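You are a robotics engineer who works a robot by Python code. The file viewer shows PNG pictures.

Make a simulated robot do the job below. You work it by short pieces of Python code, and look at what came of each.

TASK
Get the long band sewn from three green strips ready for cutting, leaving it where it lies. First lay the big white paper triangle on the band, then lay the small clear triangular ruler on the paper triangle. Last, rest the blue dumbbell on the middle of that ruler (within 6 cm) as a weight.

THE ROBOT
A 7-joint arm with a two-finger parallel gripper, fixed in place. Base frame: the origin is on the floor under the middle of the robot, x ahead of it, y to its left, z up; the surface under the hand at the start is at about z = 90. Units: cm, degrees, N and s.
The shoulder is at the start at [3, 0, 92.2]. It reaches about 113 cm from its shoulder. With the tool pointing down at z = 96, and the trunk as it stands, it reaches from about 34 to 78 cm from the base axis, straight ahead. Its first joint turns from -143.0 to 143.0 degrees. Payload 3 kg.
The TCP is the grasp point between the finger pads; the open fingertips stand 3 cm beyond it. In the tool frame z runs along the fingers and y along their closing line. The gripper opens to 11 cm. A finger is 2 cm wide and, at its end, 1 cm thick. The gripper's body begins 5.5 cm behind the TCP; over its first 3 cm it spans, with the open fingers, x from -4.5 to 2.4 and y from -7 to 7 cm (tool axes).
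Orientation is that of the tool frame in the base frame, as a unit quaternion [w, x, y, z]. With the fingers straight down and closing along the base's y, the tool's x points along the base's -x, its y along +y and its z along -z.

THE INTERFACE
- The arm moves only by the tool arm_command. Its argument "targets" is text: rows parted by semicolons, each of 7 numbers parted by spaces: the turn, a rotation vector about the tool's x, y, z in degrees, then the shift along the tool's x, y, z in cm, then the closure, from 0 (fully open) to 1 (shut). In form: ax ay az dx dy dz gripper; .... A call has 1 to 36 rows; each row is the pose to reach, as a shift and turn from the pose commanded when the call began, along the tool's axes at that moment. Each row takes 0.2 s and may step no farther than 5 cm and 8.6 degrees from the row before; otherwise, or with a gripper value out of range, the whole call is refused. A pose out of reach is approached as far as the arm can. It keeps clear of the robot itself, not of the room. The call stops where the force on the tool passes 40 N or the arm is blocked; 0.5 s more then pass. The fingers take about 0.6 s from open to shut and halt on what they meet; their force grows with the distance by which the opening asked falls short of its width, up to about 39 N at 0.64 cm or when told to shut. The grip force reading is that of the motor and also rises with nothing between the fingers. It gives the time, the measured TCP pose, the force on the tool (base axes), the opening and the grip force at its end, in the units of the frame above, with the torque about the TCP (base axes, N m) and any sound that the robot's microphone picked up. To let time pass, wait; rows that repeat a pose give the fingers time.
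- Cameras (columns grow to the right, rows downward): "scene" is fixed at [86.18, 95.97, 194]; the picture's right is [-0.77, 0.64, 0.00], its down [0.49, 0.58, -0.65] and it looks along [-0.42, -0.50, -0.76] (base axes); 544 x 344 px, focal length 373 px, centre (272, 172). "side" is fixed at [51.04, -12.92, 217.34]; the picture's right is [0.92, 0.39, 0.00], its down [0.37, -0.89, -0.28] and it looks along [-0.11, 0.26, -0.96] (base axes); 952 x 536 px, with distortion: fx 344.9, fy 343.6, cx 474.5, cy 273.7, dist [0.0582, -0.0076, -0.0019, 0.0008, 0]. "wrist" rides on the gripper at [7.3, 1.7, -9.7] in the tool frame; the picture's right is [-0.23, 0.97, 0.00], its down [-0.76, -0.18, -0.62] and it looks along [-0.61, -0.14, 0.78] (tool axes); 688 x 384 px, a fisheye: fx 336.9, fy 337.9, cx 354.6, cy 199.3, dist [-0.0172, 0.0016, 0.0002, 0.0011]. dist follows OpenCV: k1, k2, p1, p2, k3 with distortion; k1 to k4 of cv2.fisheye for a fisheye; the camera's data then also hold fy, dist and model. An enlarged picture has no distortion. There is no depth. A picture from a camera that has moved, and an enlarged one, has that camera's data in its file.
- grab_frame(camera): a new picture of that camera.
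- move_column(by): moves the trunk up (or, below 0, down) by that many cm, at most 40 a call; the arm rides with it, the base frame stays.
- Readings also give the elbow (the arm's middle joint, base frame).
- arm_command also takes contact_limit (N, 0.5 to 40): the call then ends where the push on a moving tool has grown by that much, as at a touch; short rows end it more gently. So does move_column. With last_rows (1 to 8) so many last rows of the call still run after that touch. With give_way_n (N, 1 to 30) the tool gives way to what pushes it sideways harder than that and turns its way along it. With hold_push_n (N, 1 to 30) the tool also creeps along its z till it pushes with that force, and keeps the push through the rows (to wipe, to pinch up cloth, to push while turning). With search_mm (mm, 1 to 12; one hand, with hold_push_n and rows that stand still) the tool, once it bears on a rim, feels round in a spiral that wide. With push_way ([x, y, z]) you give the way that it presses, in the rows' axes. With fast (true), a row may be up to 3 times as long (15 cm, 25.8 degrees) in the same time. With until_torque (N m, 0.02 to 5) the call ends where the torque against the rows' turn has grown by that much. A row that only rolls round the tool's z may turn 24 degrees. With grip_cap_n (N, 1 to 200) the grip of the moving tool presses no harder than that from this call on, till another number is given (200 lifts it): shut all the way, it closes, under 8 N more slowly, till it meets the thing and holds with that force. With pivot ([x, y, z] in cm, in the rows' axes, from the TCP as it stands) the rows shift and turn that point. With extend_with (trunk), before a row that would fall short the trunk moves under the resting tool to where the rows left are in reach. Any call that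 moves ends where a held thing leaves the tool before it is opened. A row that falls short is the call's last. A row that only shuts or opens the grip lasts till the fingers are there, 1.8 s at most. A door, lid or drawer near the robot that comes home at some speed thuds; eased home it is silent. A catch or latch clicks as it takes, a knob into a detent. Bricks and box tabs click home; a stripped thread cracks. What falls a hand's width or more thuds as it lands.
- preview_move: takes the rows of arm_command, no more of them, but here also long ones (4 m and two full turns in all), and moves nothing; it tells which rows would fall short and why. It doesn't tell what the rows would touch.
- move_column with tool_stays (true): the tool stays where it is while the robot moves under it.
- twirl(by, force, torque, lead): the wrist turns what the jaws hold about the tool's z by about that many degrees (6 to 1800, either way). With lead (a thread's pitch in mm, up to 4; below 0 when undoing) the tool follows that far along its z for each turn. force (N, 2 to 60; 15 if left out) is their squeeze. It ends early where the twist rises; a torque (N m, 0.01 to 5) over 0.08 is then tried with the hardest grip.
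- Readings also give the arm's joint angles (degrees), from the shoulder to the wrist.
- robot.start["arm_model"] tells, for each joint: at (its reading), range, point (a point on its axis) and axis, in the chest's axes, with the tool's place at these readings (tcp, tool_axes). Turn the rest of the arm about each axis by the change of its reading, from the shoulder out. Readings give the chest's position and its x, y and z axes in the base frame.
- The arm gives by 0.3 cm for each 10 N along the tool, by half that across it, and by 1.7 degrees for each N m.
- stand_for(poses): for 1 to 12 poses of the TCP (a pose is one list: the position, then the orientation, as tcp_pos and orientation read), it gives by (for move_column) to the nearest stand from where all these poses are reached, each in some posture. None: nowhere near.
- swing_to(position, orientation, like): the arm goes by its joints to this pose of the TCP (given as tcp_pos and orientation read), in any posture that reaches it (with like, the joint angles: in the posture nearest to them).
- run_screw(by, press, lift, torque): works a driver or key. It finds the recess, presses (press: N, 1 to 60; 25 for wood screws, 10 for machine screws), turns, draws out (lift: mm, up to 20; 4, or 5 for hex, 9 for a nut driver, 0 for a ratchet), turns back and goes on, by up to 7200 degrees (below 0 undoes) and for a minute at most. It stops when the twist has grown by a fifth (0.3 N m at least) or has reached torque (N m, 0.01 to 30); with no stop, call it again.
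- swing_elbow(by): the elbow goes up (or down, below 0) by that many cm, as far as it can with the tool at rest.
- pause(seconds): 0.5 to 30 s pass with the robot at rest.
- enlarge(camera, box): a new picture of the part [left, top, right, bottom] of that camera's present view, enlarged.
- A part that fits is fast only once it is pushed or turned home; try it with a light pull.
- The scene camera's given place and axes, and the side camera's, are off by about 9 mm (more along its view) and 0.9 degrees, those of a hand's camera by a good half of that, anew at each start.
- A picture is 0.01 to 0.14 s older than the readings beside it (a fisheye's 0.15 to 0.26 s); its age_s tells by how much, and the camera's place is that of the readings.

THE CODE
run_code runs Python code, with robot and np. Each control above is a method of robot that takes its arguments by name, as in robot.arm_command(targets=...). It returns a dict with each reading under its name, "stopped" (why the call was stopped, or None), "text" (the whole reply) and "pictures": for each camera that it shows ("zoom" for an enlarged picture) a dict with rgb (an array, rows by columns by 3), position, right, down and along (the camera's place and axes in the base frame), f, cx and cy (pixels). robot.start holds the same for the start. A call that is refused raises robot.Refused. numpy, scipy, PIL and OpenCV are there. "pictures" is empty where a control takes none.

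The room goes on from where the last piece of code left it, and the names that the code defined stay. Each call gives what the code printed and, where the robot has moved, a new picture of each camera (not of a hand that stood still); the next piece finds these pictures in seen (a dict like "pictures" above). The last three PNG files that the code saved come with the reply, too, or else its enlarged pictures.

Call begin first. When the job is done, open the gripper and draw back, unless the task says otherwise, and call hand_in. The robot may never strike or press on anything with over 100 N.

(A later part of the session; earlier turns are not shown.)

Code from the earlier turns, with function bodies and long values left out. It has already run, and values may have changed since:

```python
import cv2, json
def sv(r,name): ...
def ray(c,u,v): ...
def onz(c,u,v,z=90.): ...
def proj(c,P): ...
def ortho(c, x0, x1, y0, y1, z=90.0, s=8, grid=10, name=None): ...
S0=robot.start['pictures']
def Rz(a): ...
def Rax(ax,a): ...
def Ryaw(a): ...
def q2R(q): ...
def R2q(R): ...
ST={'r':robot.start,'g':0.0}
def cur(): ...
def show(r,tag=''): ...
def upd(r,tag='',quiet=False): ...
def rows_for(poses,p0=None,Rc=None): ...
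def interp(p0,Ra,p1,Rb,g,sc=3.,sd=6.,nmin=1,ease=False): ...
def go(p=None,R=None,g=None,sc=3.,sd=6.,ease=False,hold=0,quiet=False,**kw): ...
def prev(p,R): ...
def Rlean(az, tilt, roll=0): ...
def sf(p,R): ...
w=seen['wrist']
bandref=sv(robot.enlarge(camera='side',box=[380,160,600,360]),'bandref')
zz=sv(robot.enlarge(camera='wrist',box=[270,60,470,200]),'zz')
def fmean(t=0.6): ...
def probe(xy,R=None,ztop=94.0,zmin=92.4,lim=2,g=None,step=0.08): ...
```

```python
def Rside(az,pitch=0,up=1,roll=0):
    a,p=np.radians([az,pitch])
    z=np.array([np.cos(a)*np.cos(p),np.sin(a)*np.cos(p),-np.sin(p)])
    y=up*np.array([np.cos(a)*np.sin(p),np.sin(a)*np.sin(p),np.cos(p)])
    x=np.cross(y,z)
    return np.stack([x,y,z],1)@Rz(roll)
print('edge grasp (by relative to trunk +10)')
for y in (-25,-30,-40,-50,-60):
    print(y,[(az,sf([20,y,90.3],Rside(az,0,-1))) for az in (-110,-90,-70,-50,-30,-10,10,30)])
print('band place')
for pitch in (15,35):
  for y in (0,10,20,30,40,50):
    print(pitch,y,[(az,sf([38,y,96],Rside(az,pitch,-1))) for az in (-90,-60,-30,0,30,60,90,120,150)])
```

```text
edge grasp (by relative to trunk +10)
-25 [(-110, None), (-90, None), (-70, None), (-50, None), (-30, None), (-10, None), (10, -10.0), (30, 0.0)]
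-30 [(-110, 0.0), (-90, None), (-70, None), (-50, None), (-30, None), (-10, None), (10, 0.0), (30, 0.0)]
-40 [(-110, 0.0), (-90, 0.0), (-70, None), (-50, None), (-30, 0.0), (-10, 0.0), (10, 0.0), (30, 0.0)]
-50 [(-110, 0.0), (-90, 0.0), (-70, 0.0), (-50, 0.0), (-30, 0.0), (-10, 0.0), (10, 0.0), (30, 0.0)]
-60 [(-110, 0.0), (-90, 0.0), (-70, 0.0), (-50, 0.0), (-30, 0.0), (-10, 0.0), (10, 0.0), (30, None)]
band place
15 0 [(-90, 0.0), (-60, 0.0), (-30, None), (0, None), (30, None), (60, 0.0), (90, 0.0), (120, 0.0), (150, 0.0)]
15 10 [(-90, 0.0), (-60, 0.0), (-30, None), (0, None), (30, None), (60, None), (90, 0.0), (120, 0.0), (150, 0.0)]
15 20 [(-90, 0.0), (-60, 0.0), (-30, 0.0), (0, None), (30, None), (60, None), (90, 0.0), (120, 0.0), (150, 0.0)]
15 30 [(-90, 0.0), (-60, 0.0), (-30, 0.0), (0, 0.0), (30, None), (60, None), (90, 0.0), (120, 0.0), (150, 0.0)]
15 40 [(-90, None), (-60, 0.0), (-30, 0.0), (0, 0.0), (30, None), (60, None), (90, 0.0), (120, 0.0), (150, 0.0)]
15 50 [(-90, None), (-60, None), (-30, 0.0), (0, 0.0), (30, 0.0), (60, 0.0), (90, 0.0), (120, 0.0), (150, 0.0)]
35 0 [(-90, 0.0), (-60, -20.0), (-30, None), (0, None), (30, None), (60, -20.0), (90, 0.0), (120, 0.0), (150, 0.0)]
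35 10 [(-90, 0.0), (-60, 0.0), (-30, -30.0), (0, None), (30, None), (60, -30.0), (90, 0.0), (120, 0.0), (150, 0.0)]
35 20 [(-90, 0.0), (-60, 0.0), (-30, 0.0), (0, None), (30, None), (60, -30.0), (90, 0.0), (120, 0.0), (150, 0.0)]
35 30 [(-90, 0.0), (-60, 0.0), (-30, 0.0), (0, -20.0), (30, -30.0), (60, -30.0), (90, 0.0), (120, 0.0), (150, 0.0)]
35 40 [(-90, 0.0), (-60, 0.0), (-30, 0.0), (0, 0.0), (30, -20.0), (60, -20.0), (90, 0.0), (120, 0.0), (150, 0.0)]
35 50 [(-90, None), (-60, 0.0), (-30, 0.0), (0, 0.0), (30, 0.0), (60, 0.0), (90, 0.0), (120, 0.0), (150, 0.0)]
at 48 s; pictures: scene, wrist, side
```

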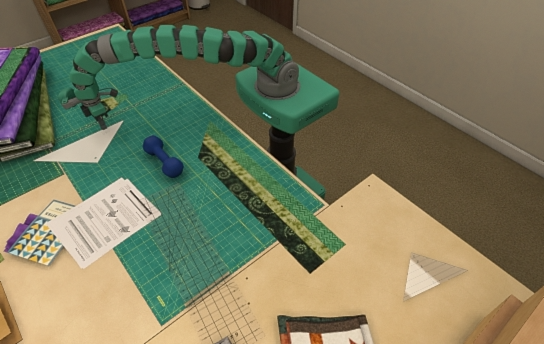

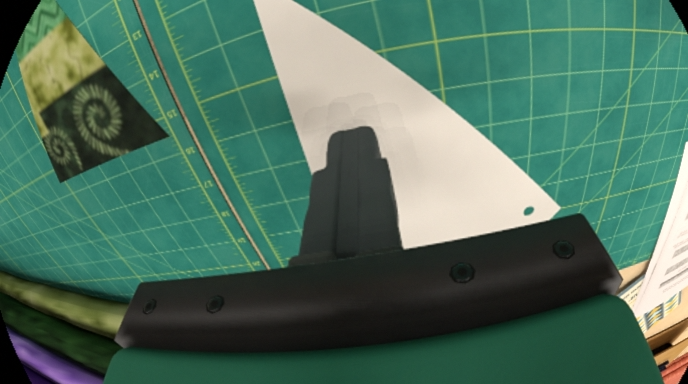

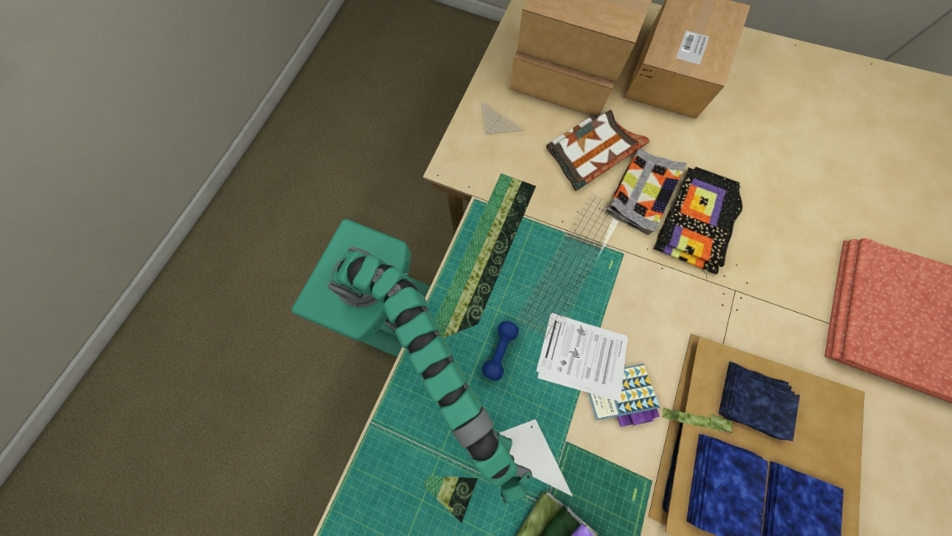

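```python
def gw(w): return float(np.clip(1-w/11.,0,1))
go([68,-30.8,95],Ryaw(0),g=gw(2.5),sc=1,hold=3)
probe([68,-30.8])
def drag(p,R=None,push=3,sc=0.6,sd=2.,pre=3,**kw):
    p0,Ra=cur(); R=Ra if R is None else R
    p=np.array([p[0],p[1],p0[2]])
    ps=[(p0,Ra,ST['g'])]*pre+interp(p0,Ra,p,R,ST['g'],sc,sd)
    assert len(ps)<=36,len(ps)
    r=upd(robot.arm_command(targets=rows_for(ps),hold_push_n=push,**kw))
    return r
r=drag([63,-30.8],Ryaw(0),push=3)
print(r['text'])
```

```text
t 49.6 pos [67.76, -30.89, 94.99] q [-0.003, 0.001, 1.0, -0.001] F [-0.4, 1.5, -0.4] M [0.04, -0.01, 0.04] w 2.51 ff 0.1 stop None
probe [68, -30.8] pos [67.95, -30.81, 93.23] f0 [0.  0.8 0.3] f1 [ 0.1 -1.5  3.2] M [0.0, 0.0, -0.03] stopped True
 t 58.5 pos [63.02, -30.67, 93.24] q [-0.004, 0.0, 1.0, -0.001] F [1.8, 0.0, 3.3] M [0.11, -0.09, 0.0] w 2.51 ff 0.3 stop None
clock: 58.5
tcp_pos: [63.02, -30.67, 93.24]
orientation: [-0.004, 0.0, 1.0, -0.001]
ft_force: [1.8, 0.0, 3.3]
moment: [0.11, -0.09, 0.0]
grip_width: 2.51
finger_force: 0.3
joint angles: [-0.3, 22.1, 20.1, 10.1, -16.4, 23.0, -31.3]
elbow: [45.73, -19.86, 129.73]
joints allow a turn about the tool's z of: [210.0, -140.0]
trunk travel left (down, up): [-39.9, 9.1]
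chest position: [0.15, 0.02, 110.3]
chest axes: [[1.0, 0.0, -0.0004], [0.0, 1.0, 0.0], [0.0004, 0.0, 1.0]]
at 58 s; pictures: scene, wrist, side
```

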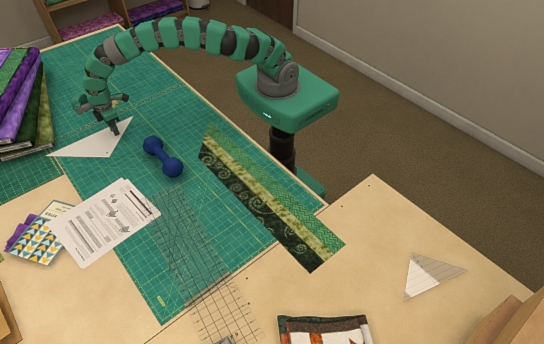

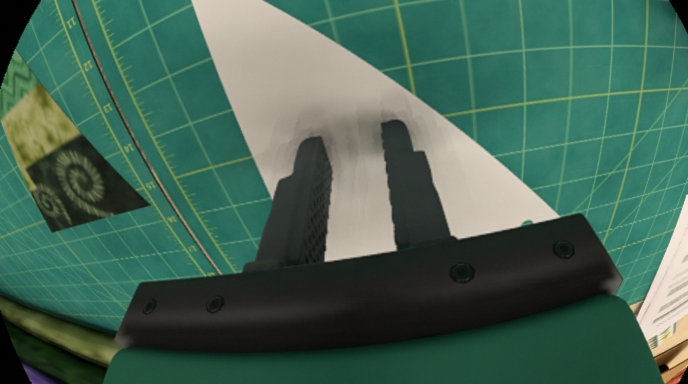

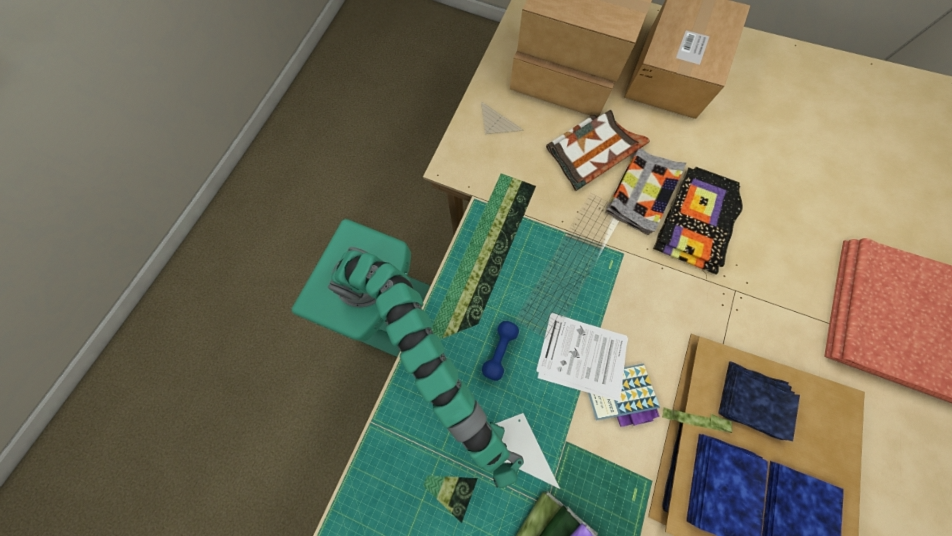

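```python
r=drag([45,-30.8],Ryaw(0),push=3,sc=0.8)
p,_=cur()
go(p+[0,0,2],Ryaw(0),sc=1)
go([38,-29,112],Ryaw(0),g=0,ease=True)
def white_tri(c,z=90.3,box=None,thr=150,name=None):
    x0,x1,y0,y1=box; s=10
    im=ortho(c,x0,x1,y0,y1,z=z,s=s,grid=0)
    m=(im.min(2)>thr).astype(np.uint8)
    n,l,st,_=cv2.connectedComponentsWithStats(m)
    k=1+np.argmax(st[1:,4]); m=(l==k).astype(np.uint8)
    cs,_=cv2.findContours(m,cv2.RETR_EXTERNAL,cv2.CHAIN_APPROX_NONE)
    a,tri=cv2.minEnclosingTriangle(cs[0].astype(np.float32))
    tri=tri.reshape(3,2)
    if name: ortho(c,x0,x1,y0,y1,z=z,s=s*1.5,grid=5,name=name)
    return np.stack([x1-tri[:,1]/s,y1-tri[:,0]/s],1)
w=robot.grab_frame(camera='wrist')['pictures']['wrist']
print(white_tri(w,box=(25,80,-50,-10),name='o1').round(2))
```

```text
t 64.0 pos [44.94, -30.82, 93.2] q [0.002, 0.0, 1.0, 0.001] F [0.8, 1.2, 3.1] M [0.0, -0.03, -0.01] w 2.51 ff 0.0 stop None
 t 64.9 pos [44.88, -30.87, 95.29] q [0.001, 0.001, 1.0, 0.002] F [-0.7, 0.2, 0.3] M [-0.01, 0.02, 0.0] w 2.51 ff 0.1 stop None
 t 67.9 pos [38.23, -28.96, 111.96] q [-0.002, 0.0, 1.0, -0.004] F [0.0, -0.8, 0.6] M [0.02, 0.01, -0.02] w 10.99 ff 0.1 stop None
[[ 71.03 -35.4 ]
 [ 52.64 -19.31]
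 [ 35.1  -35.4 ]]
at 68 s; pictures: scene, wrist, side, o1.png
```

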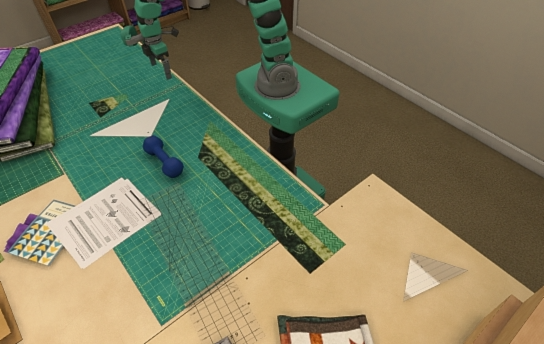

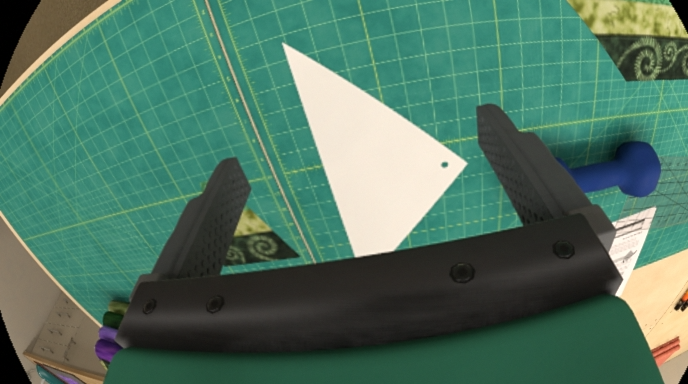

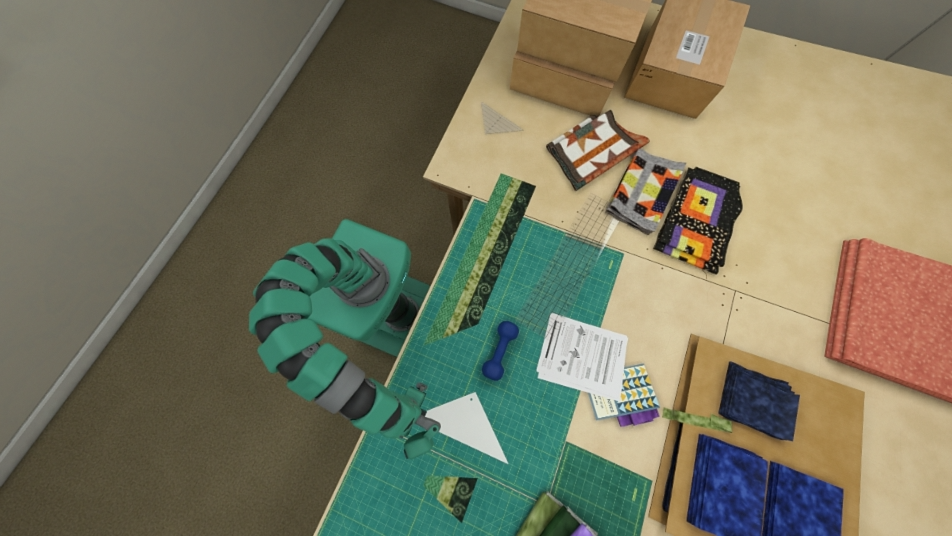

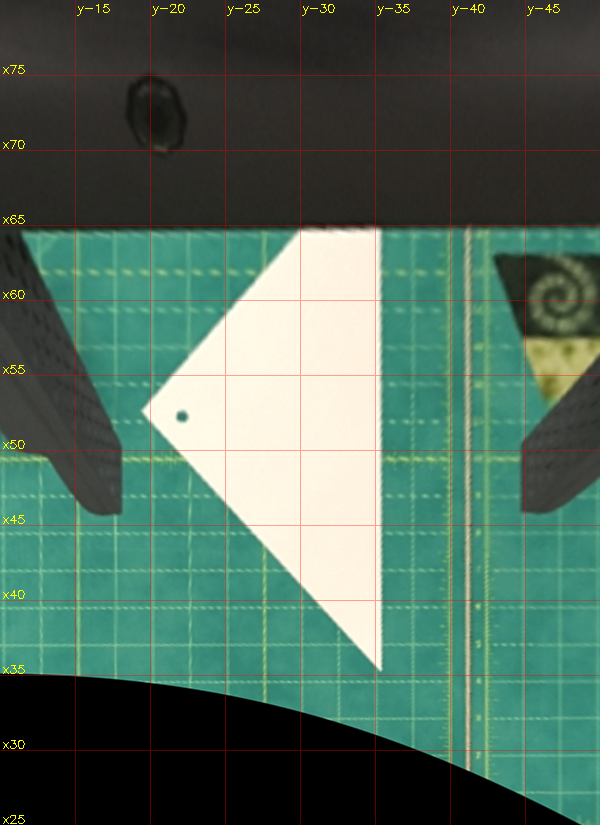

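```python
A=np.array([35.1,-35.4]); az=21.3
u=np.array([np.cos(np.radians(az)),np.sin(np.radians(az))])
c=A+11.3*u
go([c[0],c[1],96],Ryaw(az),g=0,ease=True)
w=robot.grab_frame(camera='wrist')['pictures']['wrist']
probe(c,Ryaw(az),lim=1.5)
```

```text
t 70.5 pos [45.47, -31.18, 96.07] q [0.0, -0.185, 0.983, 0.0] F [0.1, 0.3, 0.3] M [-0.04, 0.0, 0.03] w 10.99 ff 0.0 stop None
probe [ 45.62811087 -31.2952611 ] pos [45.61, -31.24, 93.2] f0 [ 0.1 -0.4  1.4] f1 [-0.3 -0.2  2.9] M [-0.12, -0.03, 0.03] stopped True
at 77 s; pictures: scene, wrist, side
```

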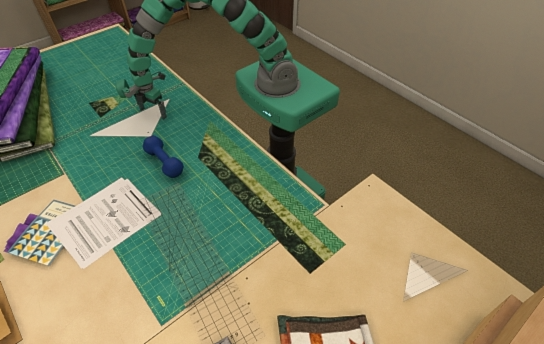

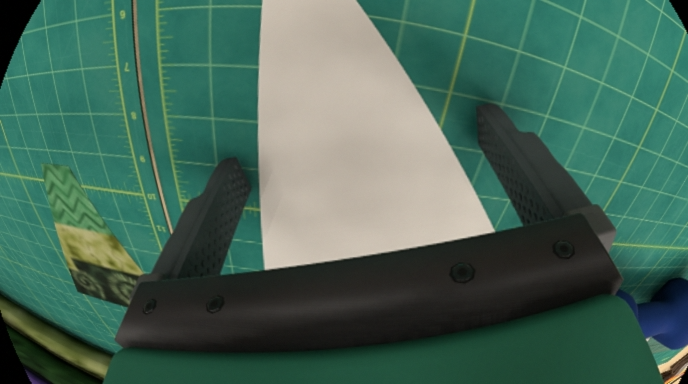

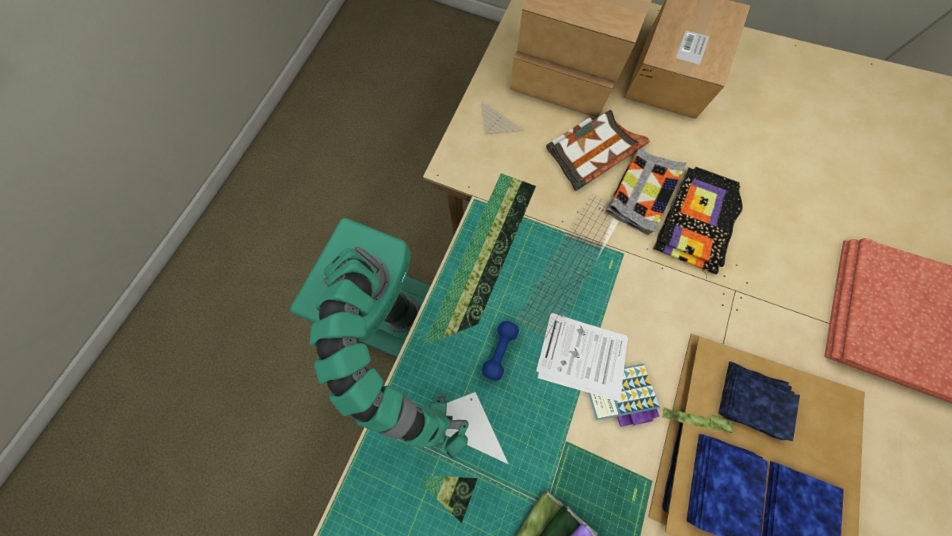

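```python
def still(n=3,g=None,**kw):
    if g is None: g=ST['g']
    ST['g']=g
    return upd(robot.arm_command(targets='; '.join(['0 0 0 0 0 0 %.4f'%g]*n),**kw))
def tilt():
    p,R=cur(); return 'tool y z-comp deg %.2f, tool x z-comp deg %.2f'%(np.degrees(R[2,1]),np.degrees(R[2,0]))
print(tilt())
still(6,hold_push_n=4); print(tilt())
for wd in (10.2,9.7,9.2,8.8):
    still(4,g=gw(wd),grip_cap_n=5)
zf=sv(robot.enlarge(camera='wrist',box=[200,60,540,260]),'zf')
```

```text
tool y z-comp deg 0.00, tool x z-comp deg -0.00
 t 78.4 pos [45.66, -31.27, 93.2] q [0.0, -0.185, 0.983, 0.0] F [0.6, -2.4, 5.3] M [0.02, 0.02, 0.01] w 10.99 ff 0.0 stop None
tool y z-comp deg 0.00, tool x z-comp deg -0.00
 t 80.3 pos [45.64, -31.27, 93.2] q [0.0, -0.185, 0.983, 0.0] F [-2.6, 0.9, 5.9] M [-0.02, -0.02, -0.01] w 10.2 ff 0.3 stop None
 t 81.7 pos [45.65, -31.27, 93.2] q [0.0, -0.184, 0.983, 0.0] F [-2.0, -0.4, 5.1] M [-0.04, -0.04, -0.07] w 9.87 ff 0.0 stop None
 t 83.0 pos [45.65, -31.27, 93.2] q [0.0, -0.184, 0.983, 0.0] F [-0.3, 0.0, 6.6] M [-0.07, 0.0, -0.02] w 9.15 ff 0.2 stop None
 t 85.0 pos [45.59, -31.25, 93.21] q [0.0, -0.184, 0.983, 0.002] F [-1.0, 2.3, 4.4] M [-0.17, -0.04, 0.02] w 8.8 ff 0.0 stop None
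at 85 s; pictures: scene, wrist, side, zf.png
```

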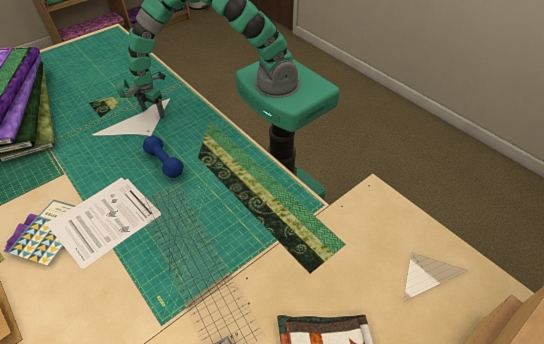

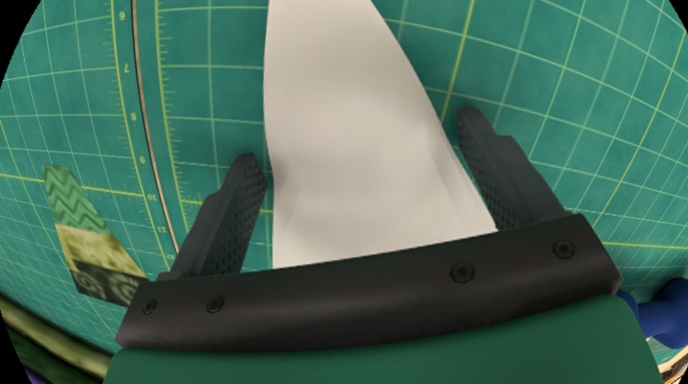

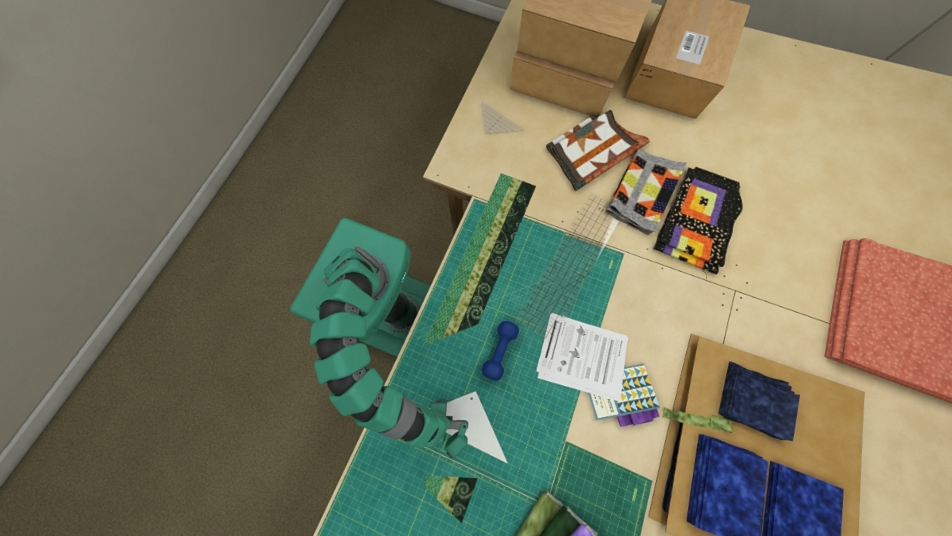

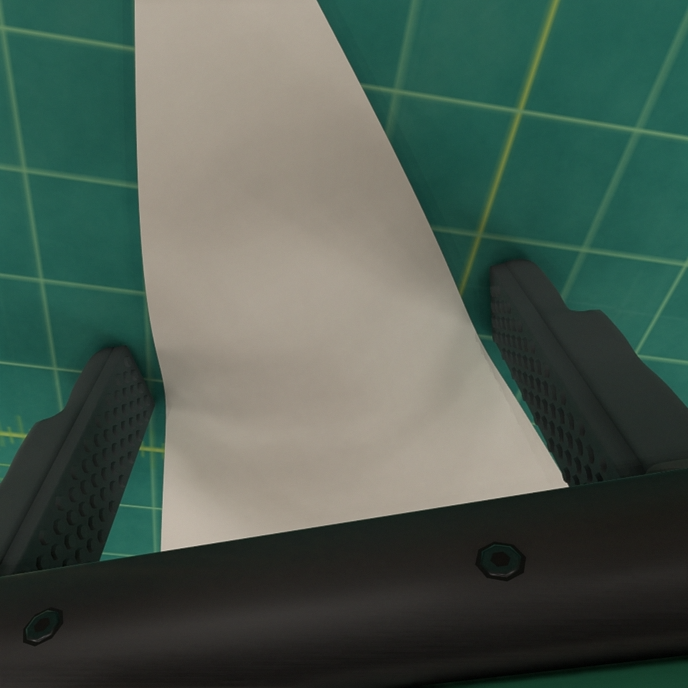

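```python
for wd in (8.2,7.6,7.0):
    still(3,g=gw(wd))
z1=sv(robot.enlarge(camera='scene',box=[85,80,185,145]),'z1')
z2=sv(robot.enlarge(camera='side',box=[410,380,530,470]),'z2')
```

```text
t 87.0 pos [45.63, -31.24, 93.2] q [0.0, -0.184, 0.983, 0.0] F [-0.7, -0.1, 5.5] M [0.06, 0.01, -0.01] w 8.5 ff 0.6 stop None
 t 88.2 pos [45.57, -31.37, 93.18] q [0.0, -0.183, 0.983, 0.0] F [-1.1, -0.1, 4.4] M [-0.08, -0.06, -0.05] w 7.64 ff 1.2 stop None
 t 89.7 pos [45.55, -31.35, 93.18] q [0.0, -0.183, 0.983, 0.0] F [-0.6, 0.8, 5.7] M [-0.04, -0.05, -0.02] w 6.92 ff 0.3 stop None
at 90 s; pictures: scene, wrist, side, z1.png, z2.png
```

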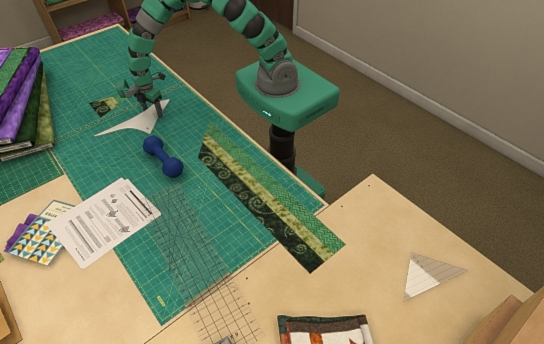

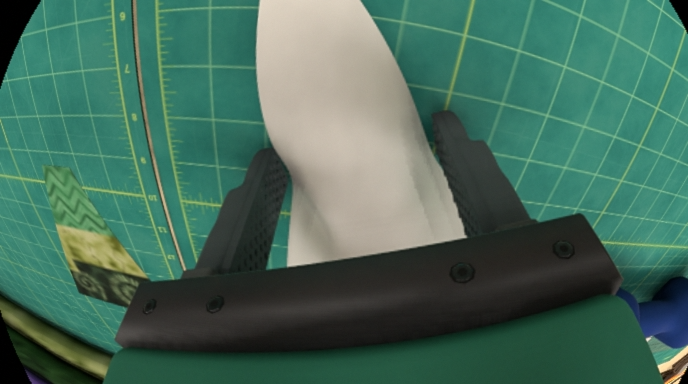

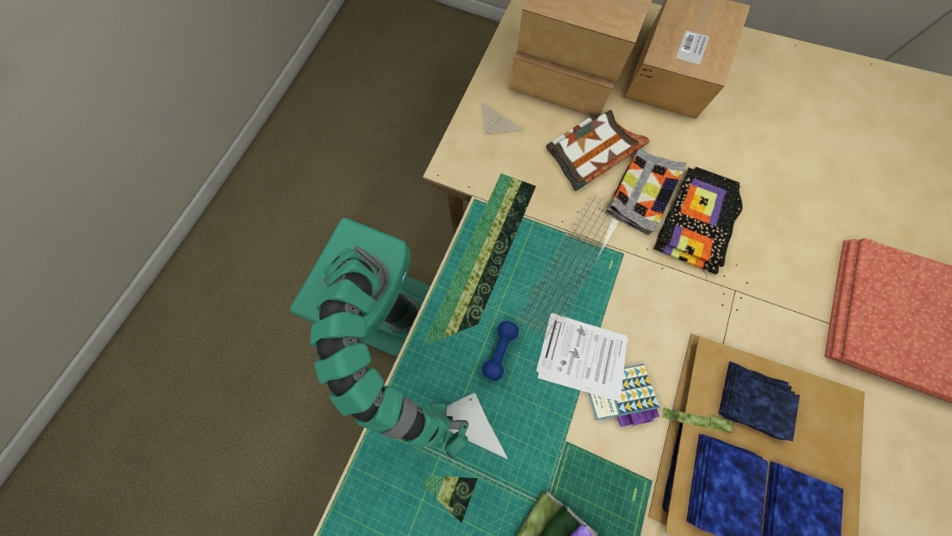

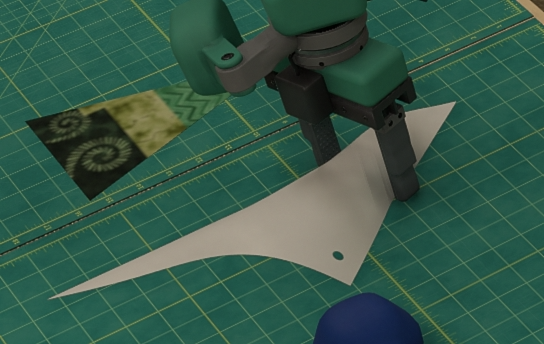

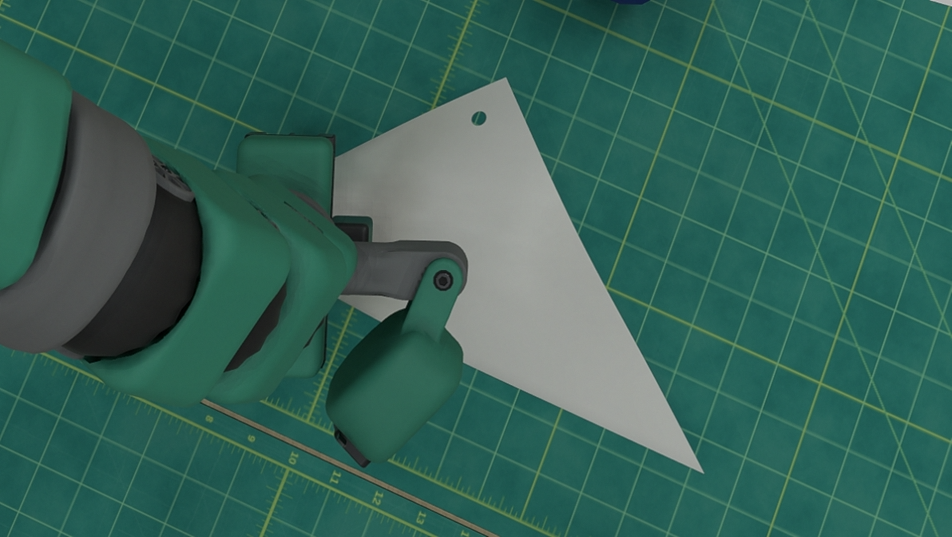

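```python
still(3,g=gw(6.2))
p,R=cur()
go(p+[0,0,3],Ryaw(az),sc=0.25)
z1=sv(robot.enlarge(camera='scene',box=[85,80,185,145]),'z1')
```

```text
t 91.4 pos [45.56, -31.34, 93.18] q [0.0, -0.183, 0.983, 0.0] F [-1.2, -0.4, 5.8] M [0.06, 0.0, 0.04] w 6.29 ff 0.1 stop None
 t 94.8 pos [45.71, -31.24, 96.03] q [-0.001, -0.187, 0.982, -0.001] F [-0.3, 0.3, -0.7] M [-0.03, 0.01, -0.02] w 6.19 ff 0.4 stop None
at 95 s; pictures: scene, wrist, side, z1.png
```

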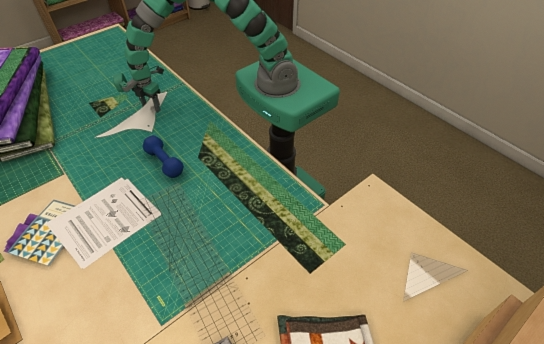

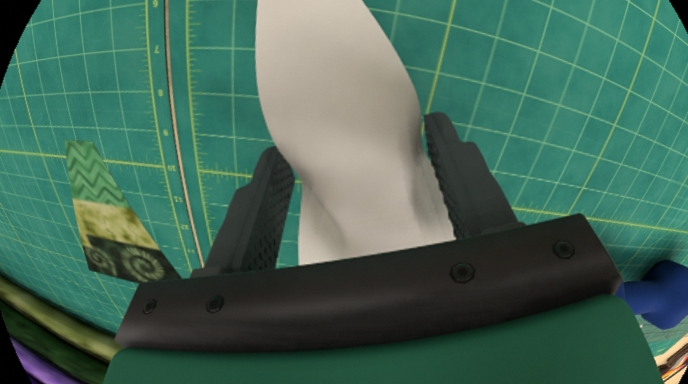

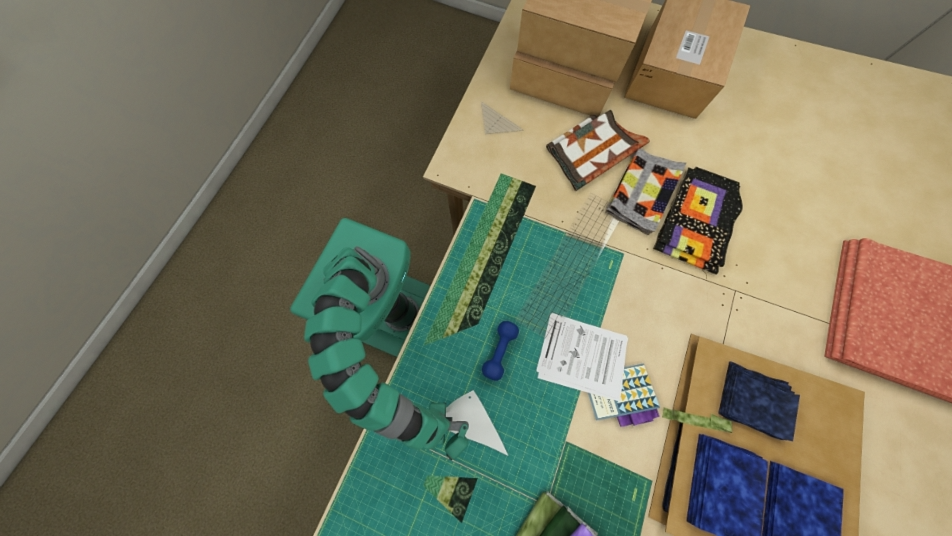

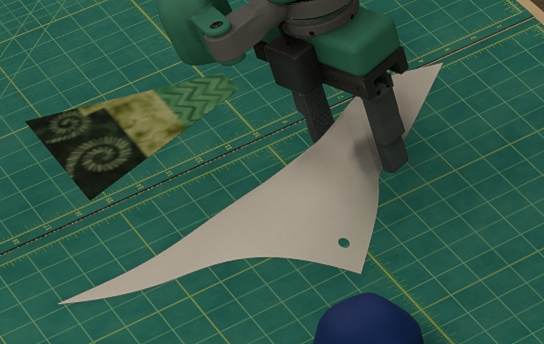

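```python
for wd in (5.5,4.8,4.2):
    still(3,g=gw(wd))
p,R=cur()
go(p+[0,0,6],Ryaw(az),sc=0.4)
z1=sv(robot.enlarge(camera='scene',box=[85,70,195,145]),'z1')
```

```text
t 96.7 pos [45.75, -31.29, 96.06] q [-0.002, -0.187, 0.982, 0.0] F [0.2, 0.4, -0.2] M [0.01, -0.01, -0.01] w 5.51 ff 1.2 stop None
 t 98.1 pos [45.65, -31.48, 95.94] q [-0.002, -0.187, 0.982, 0.0] F [-0.4, 0.0, -0.3] M [-0.09, 0.02, 0.0] w 4.8 ff 0.7 stop None
 t 100.2 pos [45.63, -31.5, 95.94] q [0.001, -0.187, 0.982, 0.002] F [0.1, 0.4, 0.4] M [0.0, -0.02, 0.0] w 4.23 ff 0.9 stop None
 t 103.7 pos [45.69, -31.4, 101.99] q [-0.002, -0.183, 0.983, 0.0] F [0.3, -0.3, -0.2] M [-0.01, -0.03, 0.01] w 4.23 ff 1.3 stop None
at 104 s; pictures: scene, wrist, side, z1.png
```

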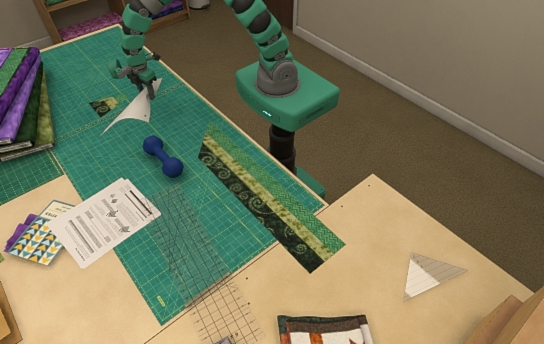

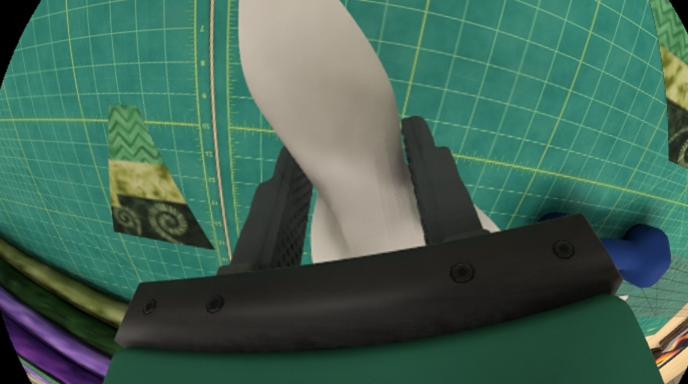

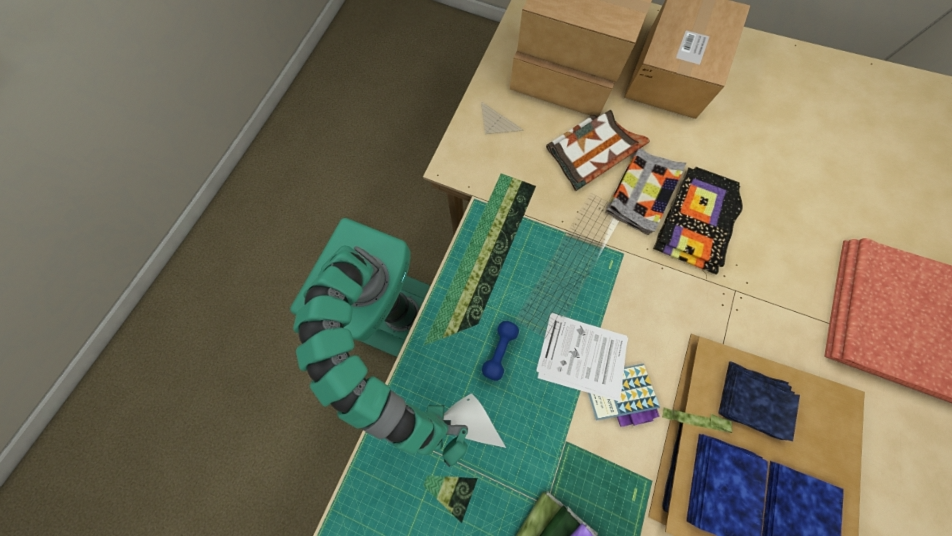

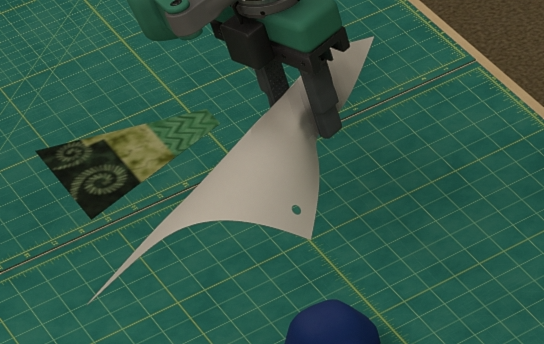

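```python
def tri(*obs):
    A=np.zeros((3,3));b=np.zeros(3)
    for c,u,v in obs:
        d=ray(c,u,v);M=np.eye(3)-np.outer(d,d);A+=M;b+=M@np.array(c['position'])
    return np.linalg.solve(A,b)
print('tail before',tri((seen['side'],505,447),(z1,89,303)).round(1),'B',tri((seen['side'],471,393),(z1,311,239)).round(1))
p,R=cur()
go(p+[0,0,5],Ryaw(az),sc=0.5)
z1=sv(robot.enlarge(camera='scene',box=[80,60,200,145]),'z1')
z2=sv(robot.enlarge(camera='side',box=[410,380,530,470]),'z2')
```

```text
tail before [ 69.4 -30.6  90.5] B [ 52.5 -19.2  96. ]
 t 105.9 pos [45.67, -31.18, 106.89] q [-0.002, -0.188, 0.982, -0.001] F [-0.3, 0.2, -0.4] M [0.02, -0.01, 0.02] w 4.23 ff 0.8 stop None
at 106 s; pictures: scene, wrist, side, z1.png, z2.png
```

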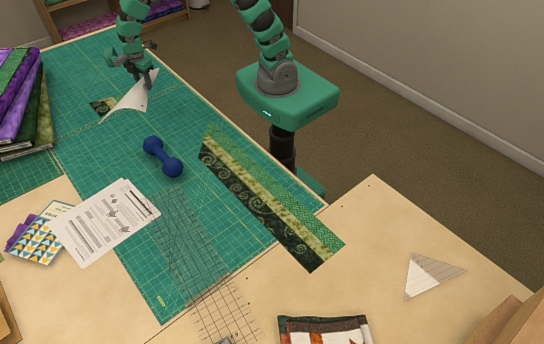

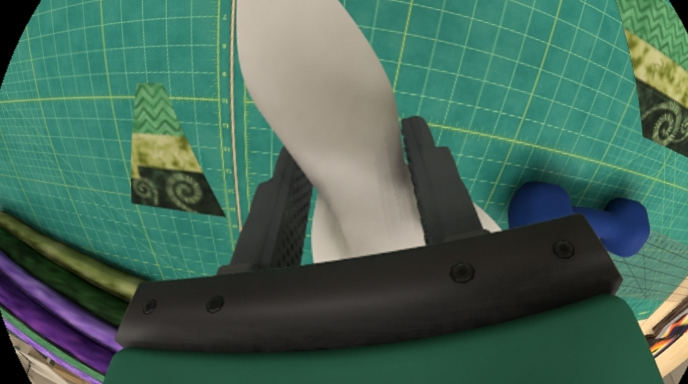

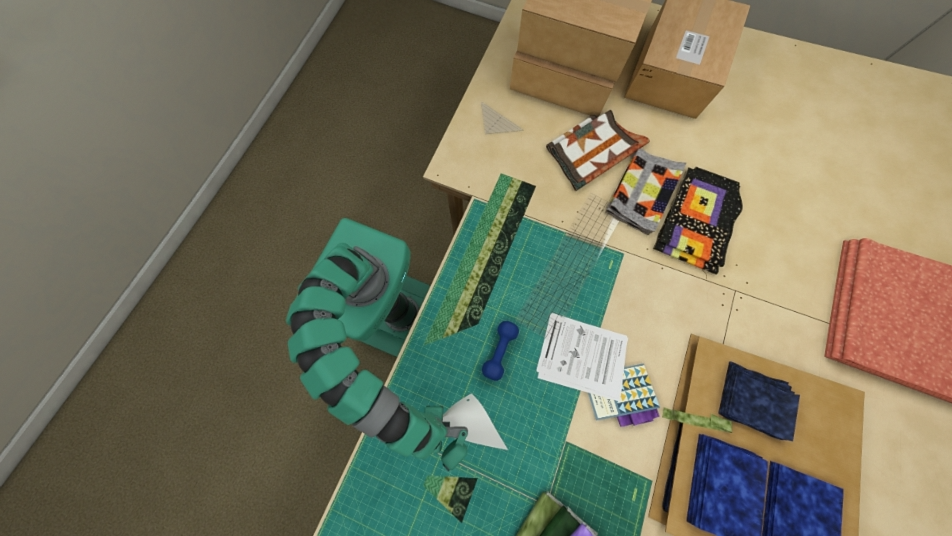

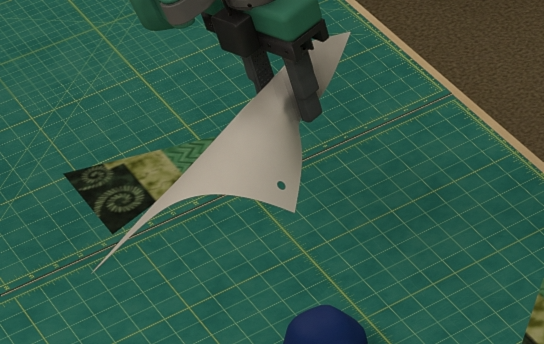

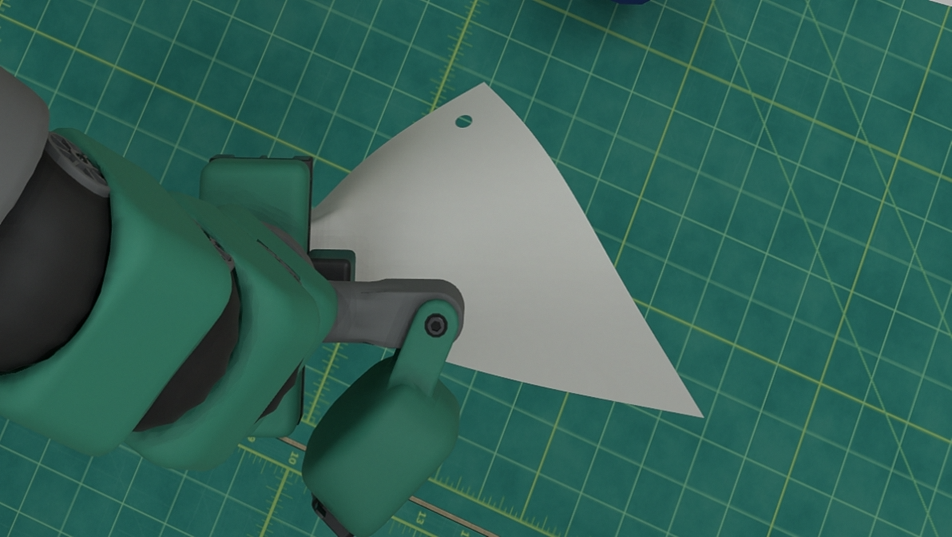

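```python
print('tail',tri((z2,703,417),(z1,93,273)).round(1),'B',tri((z2,485,83),(z1,295,213)).round(1))
ortho(S0['wrist'],22,62,-15,70,z=90.4,s=12,grid=5,name='o1')
print('band side',[onz(bandref,*p,90.4).round(1) for p in [(505,36),(600,69),(446,441),(303,494)]])
p,R=cur()
way=[([43,-27,109],Ryaw(az-90)),([42,0,109],Ryaw(az-90)),([34,31,109],Ryaw(az-90)),([34,33,93.6],Ryaw(az-90))]
print(robot.preview_move(targets=rows_for([(a,b,ST['g']) for a,b in way]))['text'])
```

```text
tail [ 69.6 -30.2  95.5] B [ 52.6 -19.  100.9]
band side [array([30.2, 65. , 90.4]), array([45.8, 65.3, 90.4]), array([45.8,  3.5, 90.4]), array([ 30.8, -10.5,  90.4])]
every row is in reach
at 106 s; pictures: scene, wrist, side, o1.png
```

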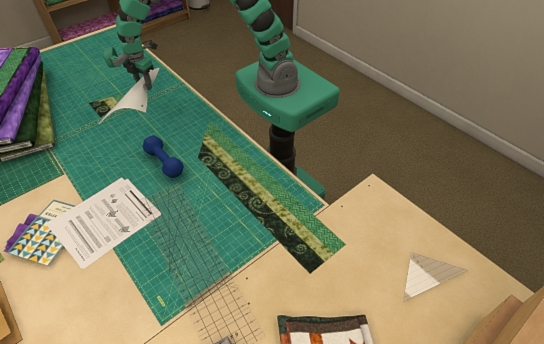

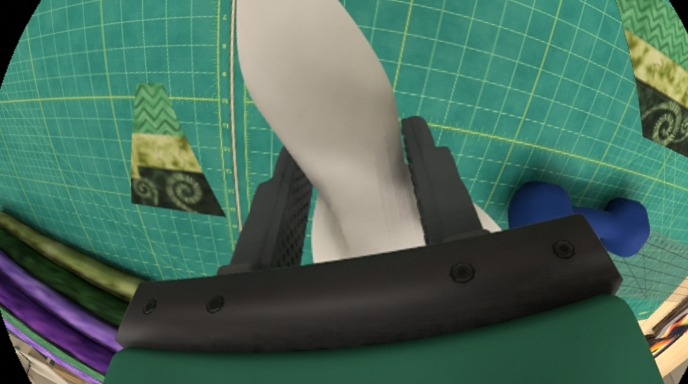

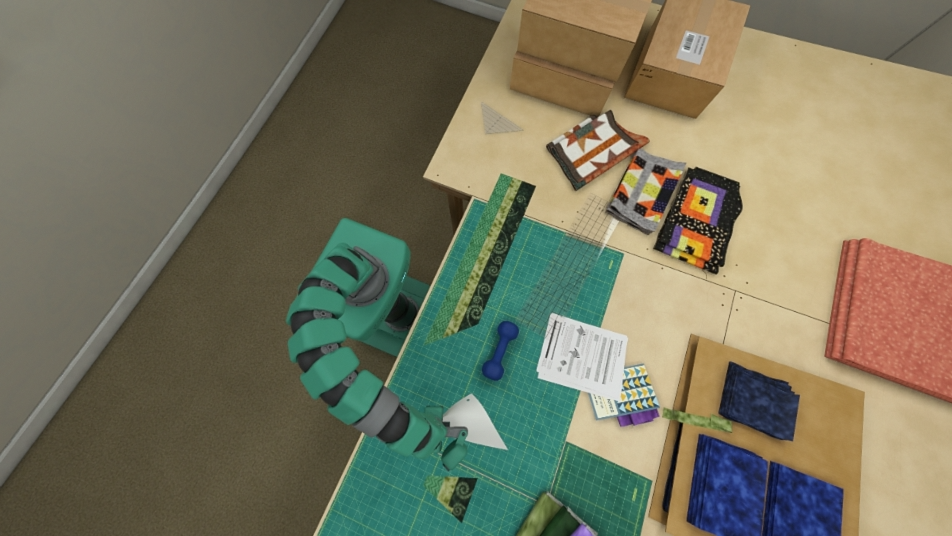

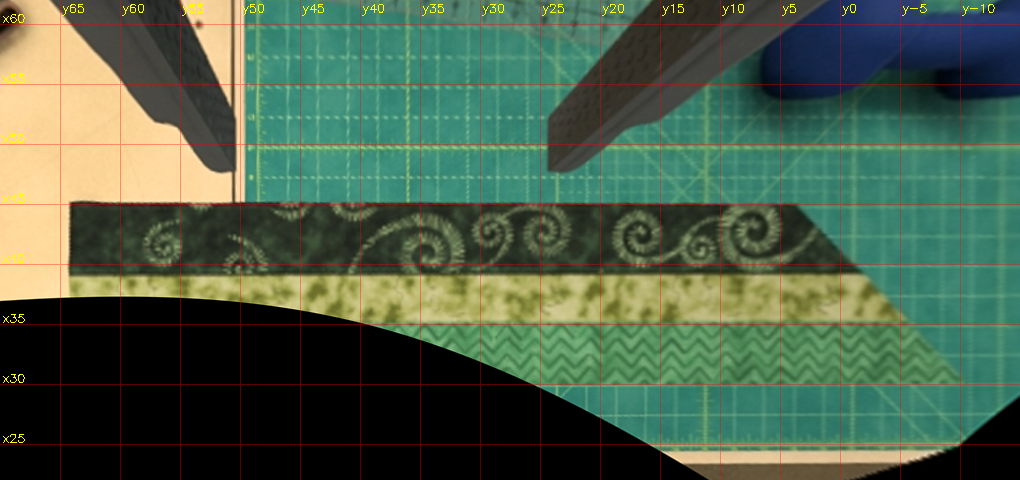

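```python
go([43,-27,109],Ryaw(az-90),sc=1.5,sd=4,ease=True)
z1=sv(robot.enlarge(camera='scene',box=[80,40,260,160]),'z1')
```

```text
t 114.4 pos [43.0, -26.92, 109.07] q [0.0, 0.562, 0.827, -0.002] F [0.0, -0.8, 0.2] M [0.03, -0.05, 0.01] w 4.23 ff 1.2 stop None
at 114 s; pictures: scene, wrist, side, z1.png
```

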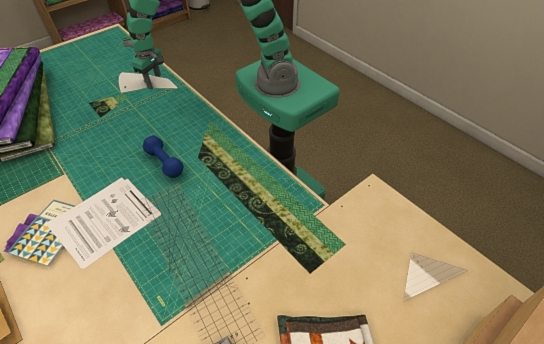

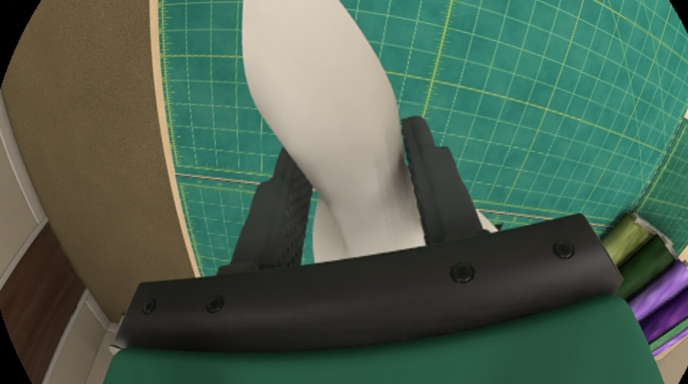

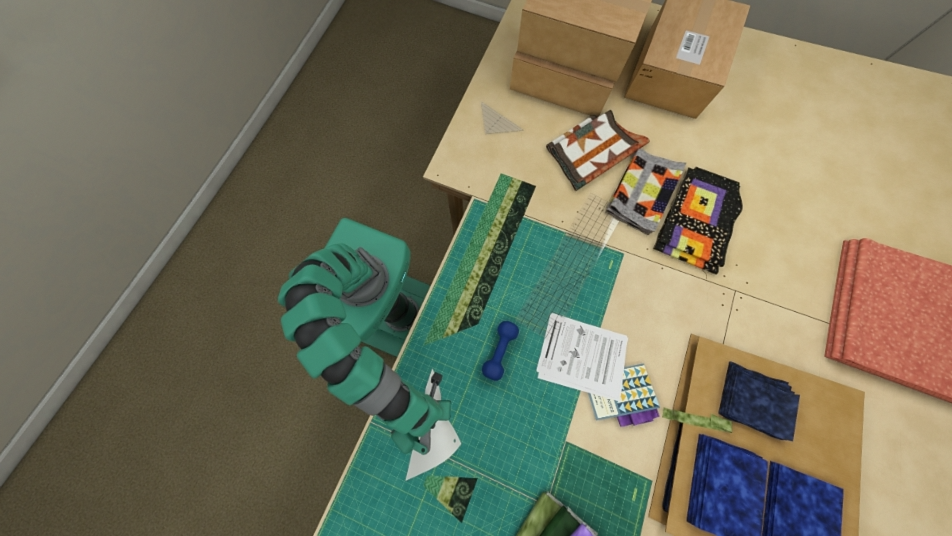

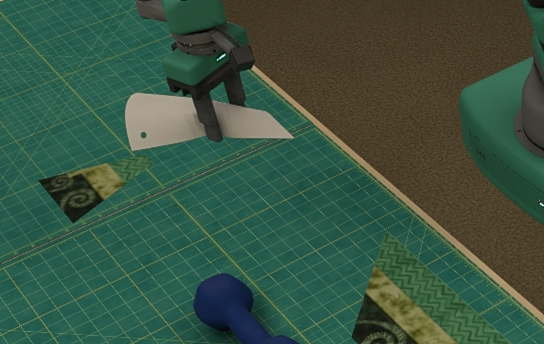

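```python
go([42,2,109],Ryaw(az-90),sc=2,ease=True)
go([34.3,30,107],Ryaw(az-90),sc=2,ease=True)
z1=sv(robot.enlarge(camera='scene',box=[180,100,360,260]),'z1')
z2=sv(robot.enlarge(camera='side',box=[400,170,600,350]),'z2')
```

```text
t 119.8 pos [42.13, 1.88, 108.76] q [-0.001, 0.567, 0.824, -0.002] F [-0.9, 0.7, -0.4] M [0.01, 0.0, -0.01] w 4.23 ff 1.0 stop None
 t 125.0 pos [34.34, 30.16, 107.26] q [0.0, 0.562, 0.827, 0.001] F [0.6, -0.3, 0.1] M [0.03, -0.02, -0.04] w 4.23 ff 0.8 stop None
at 125 s; pictures: scene, wrist, side, z1.png, z2.png
```

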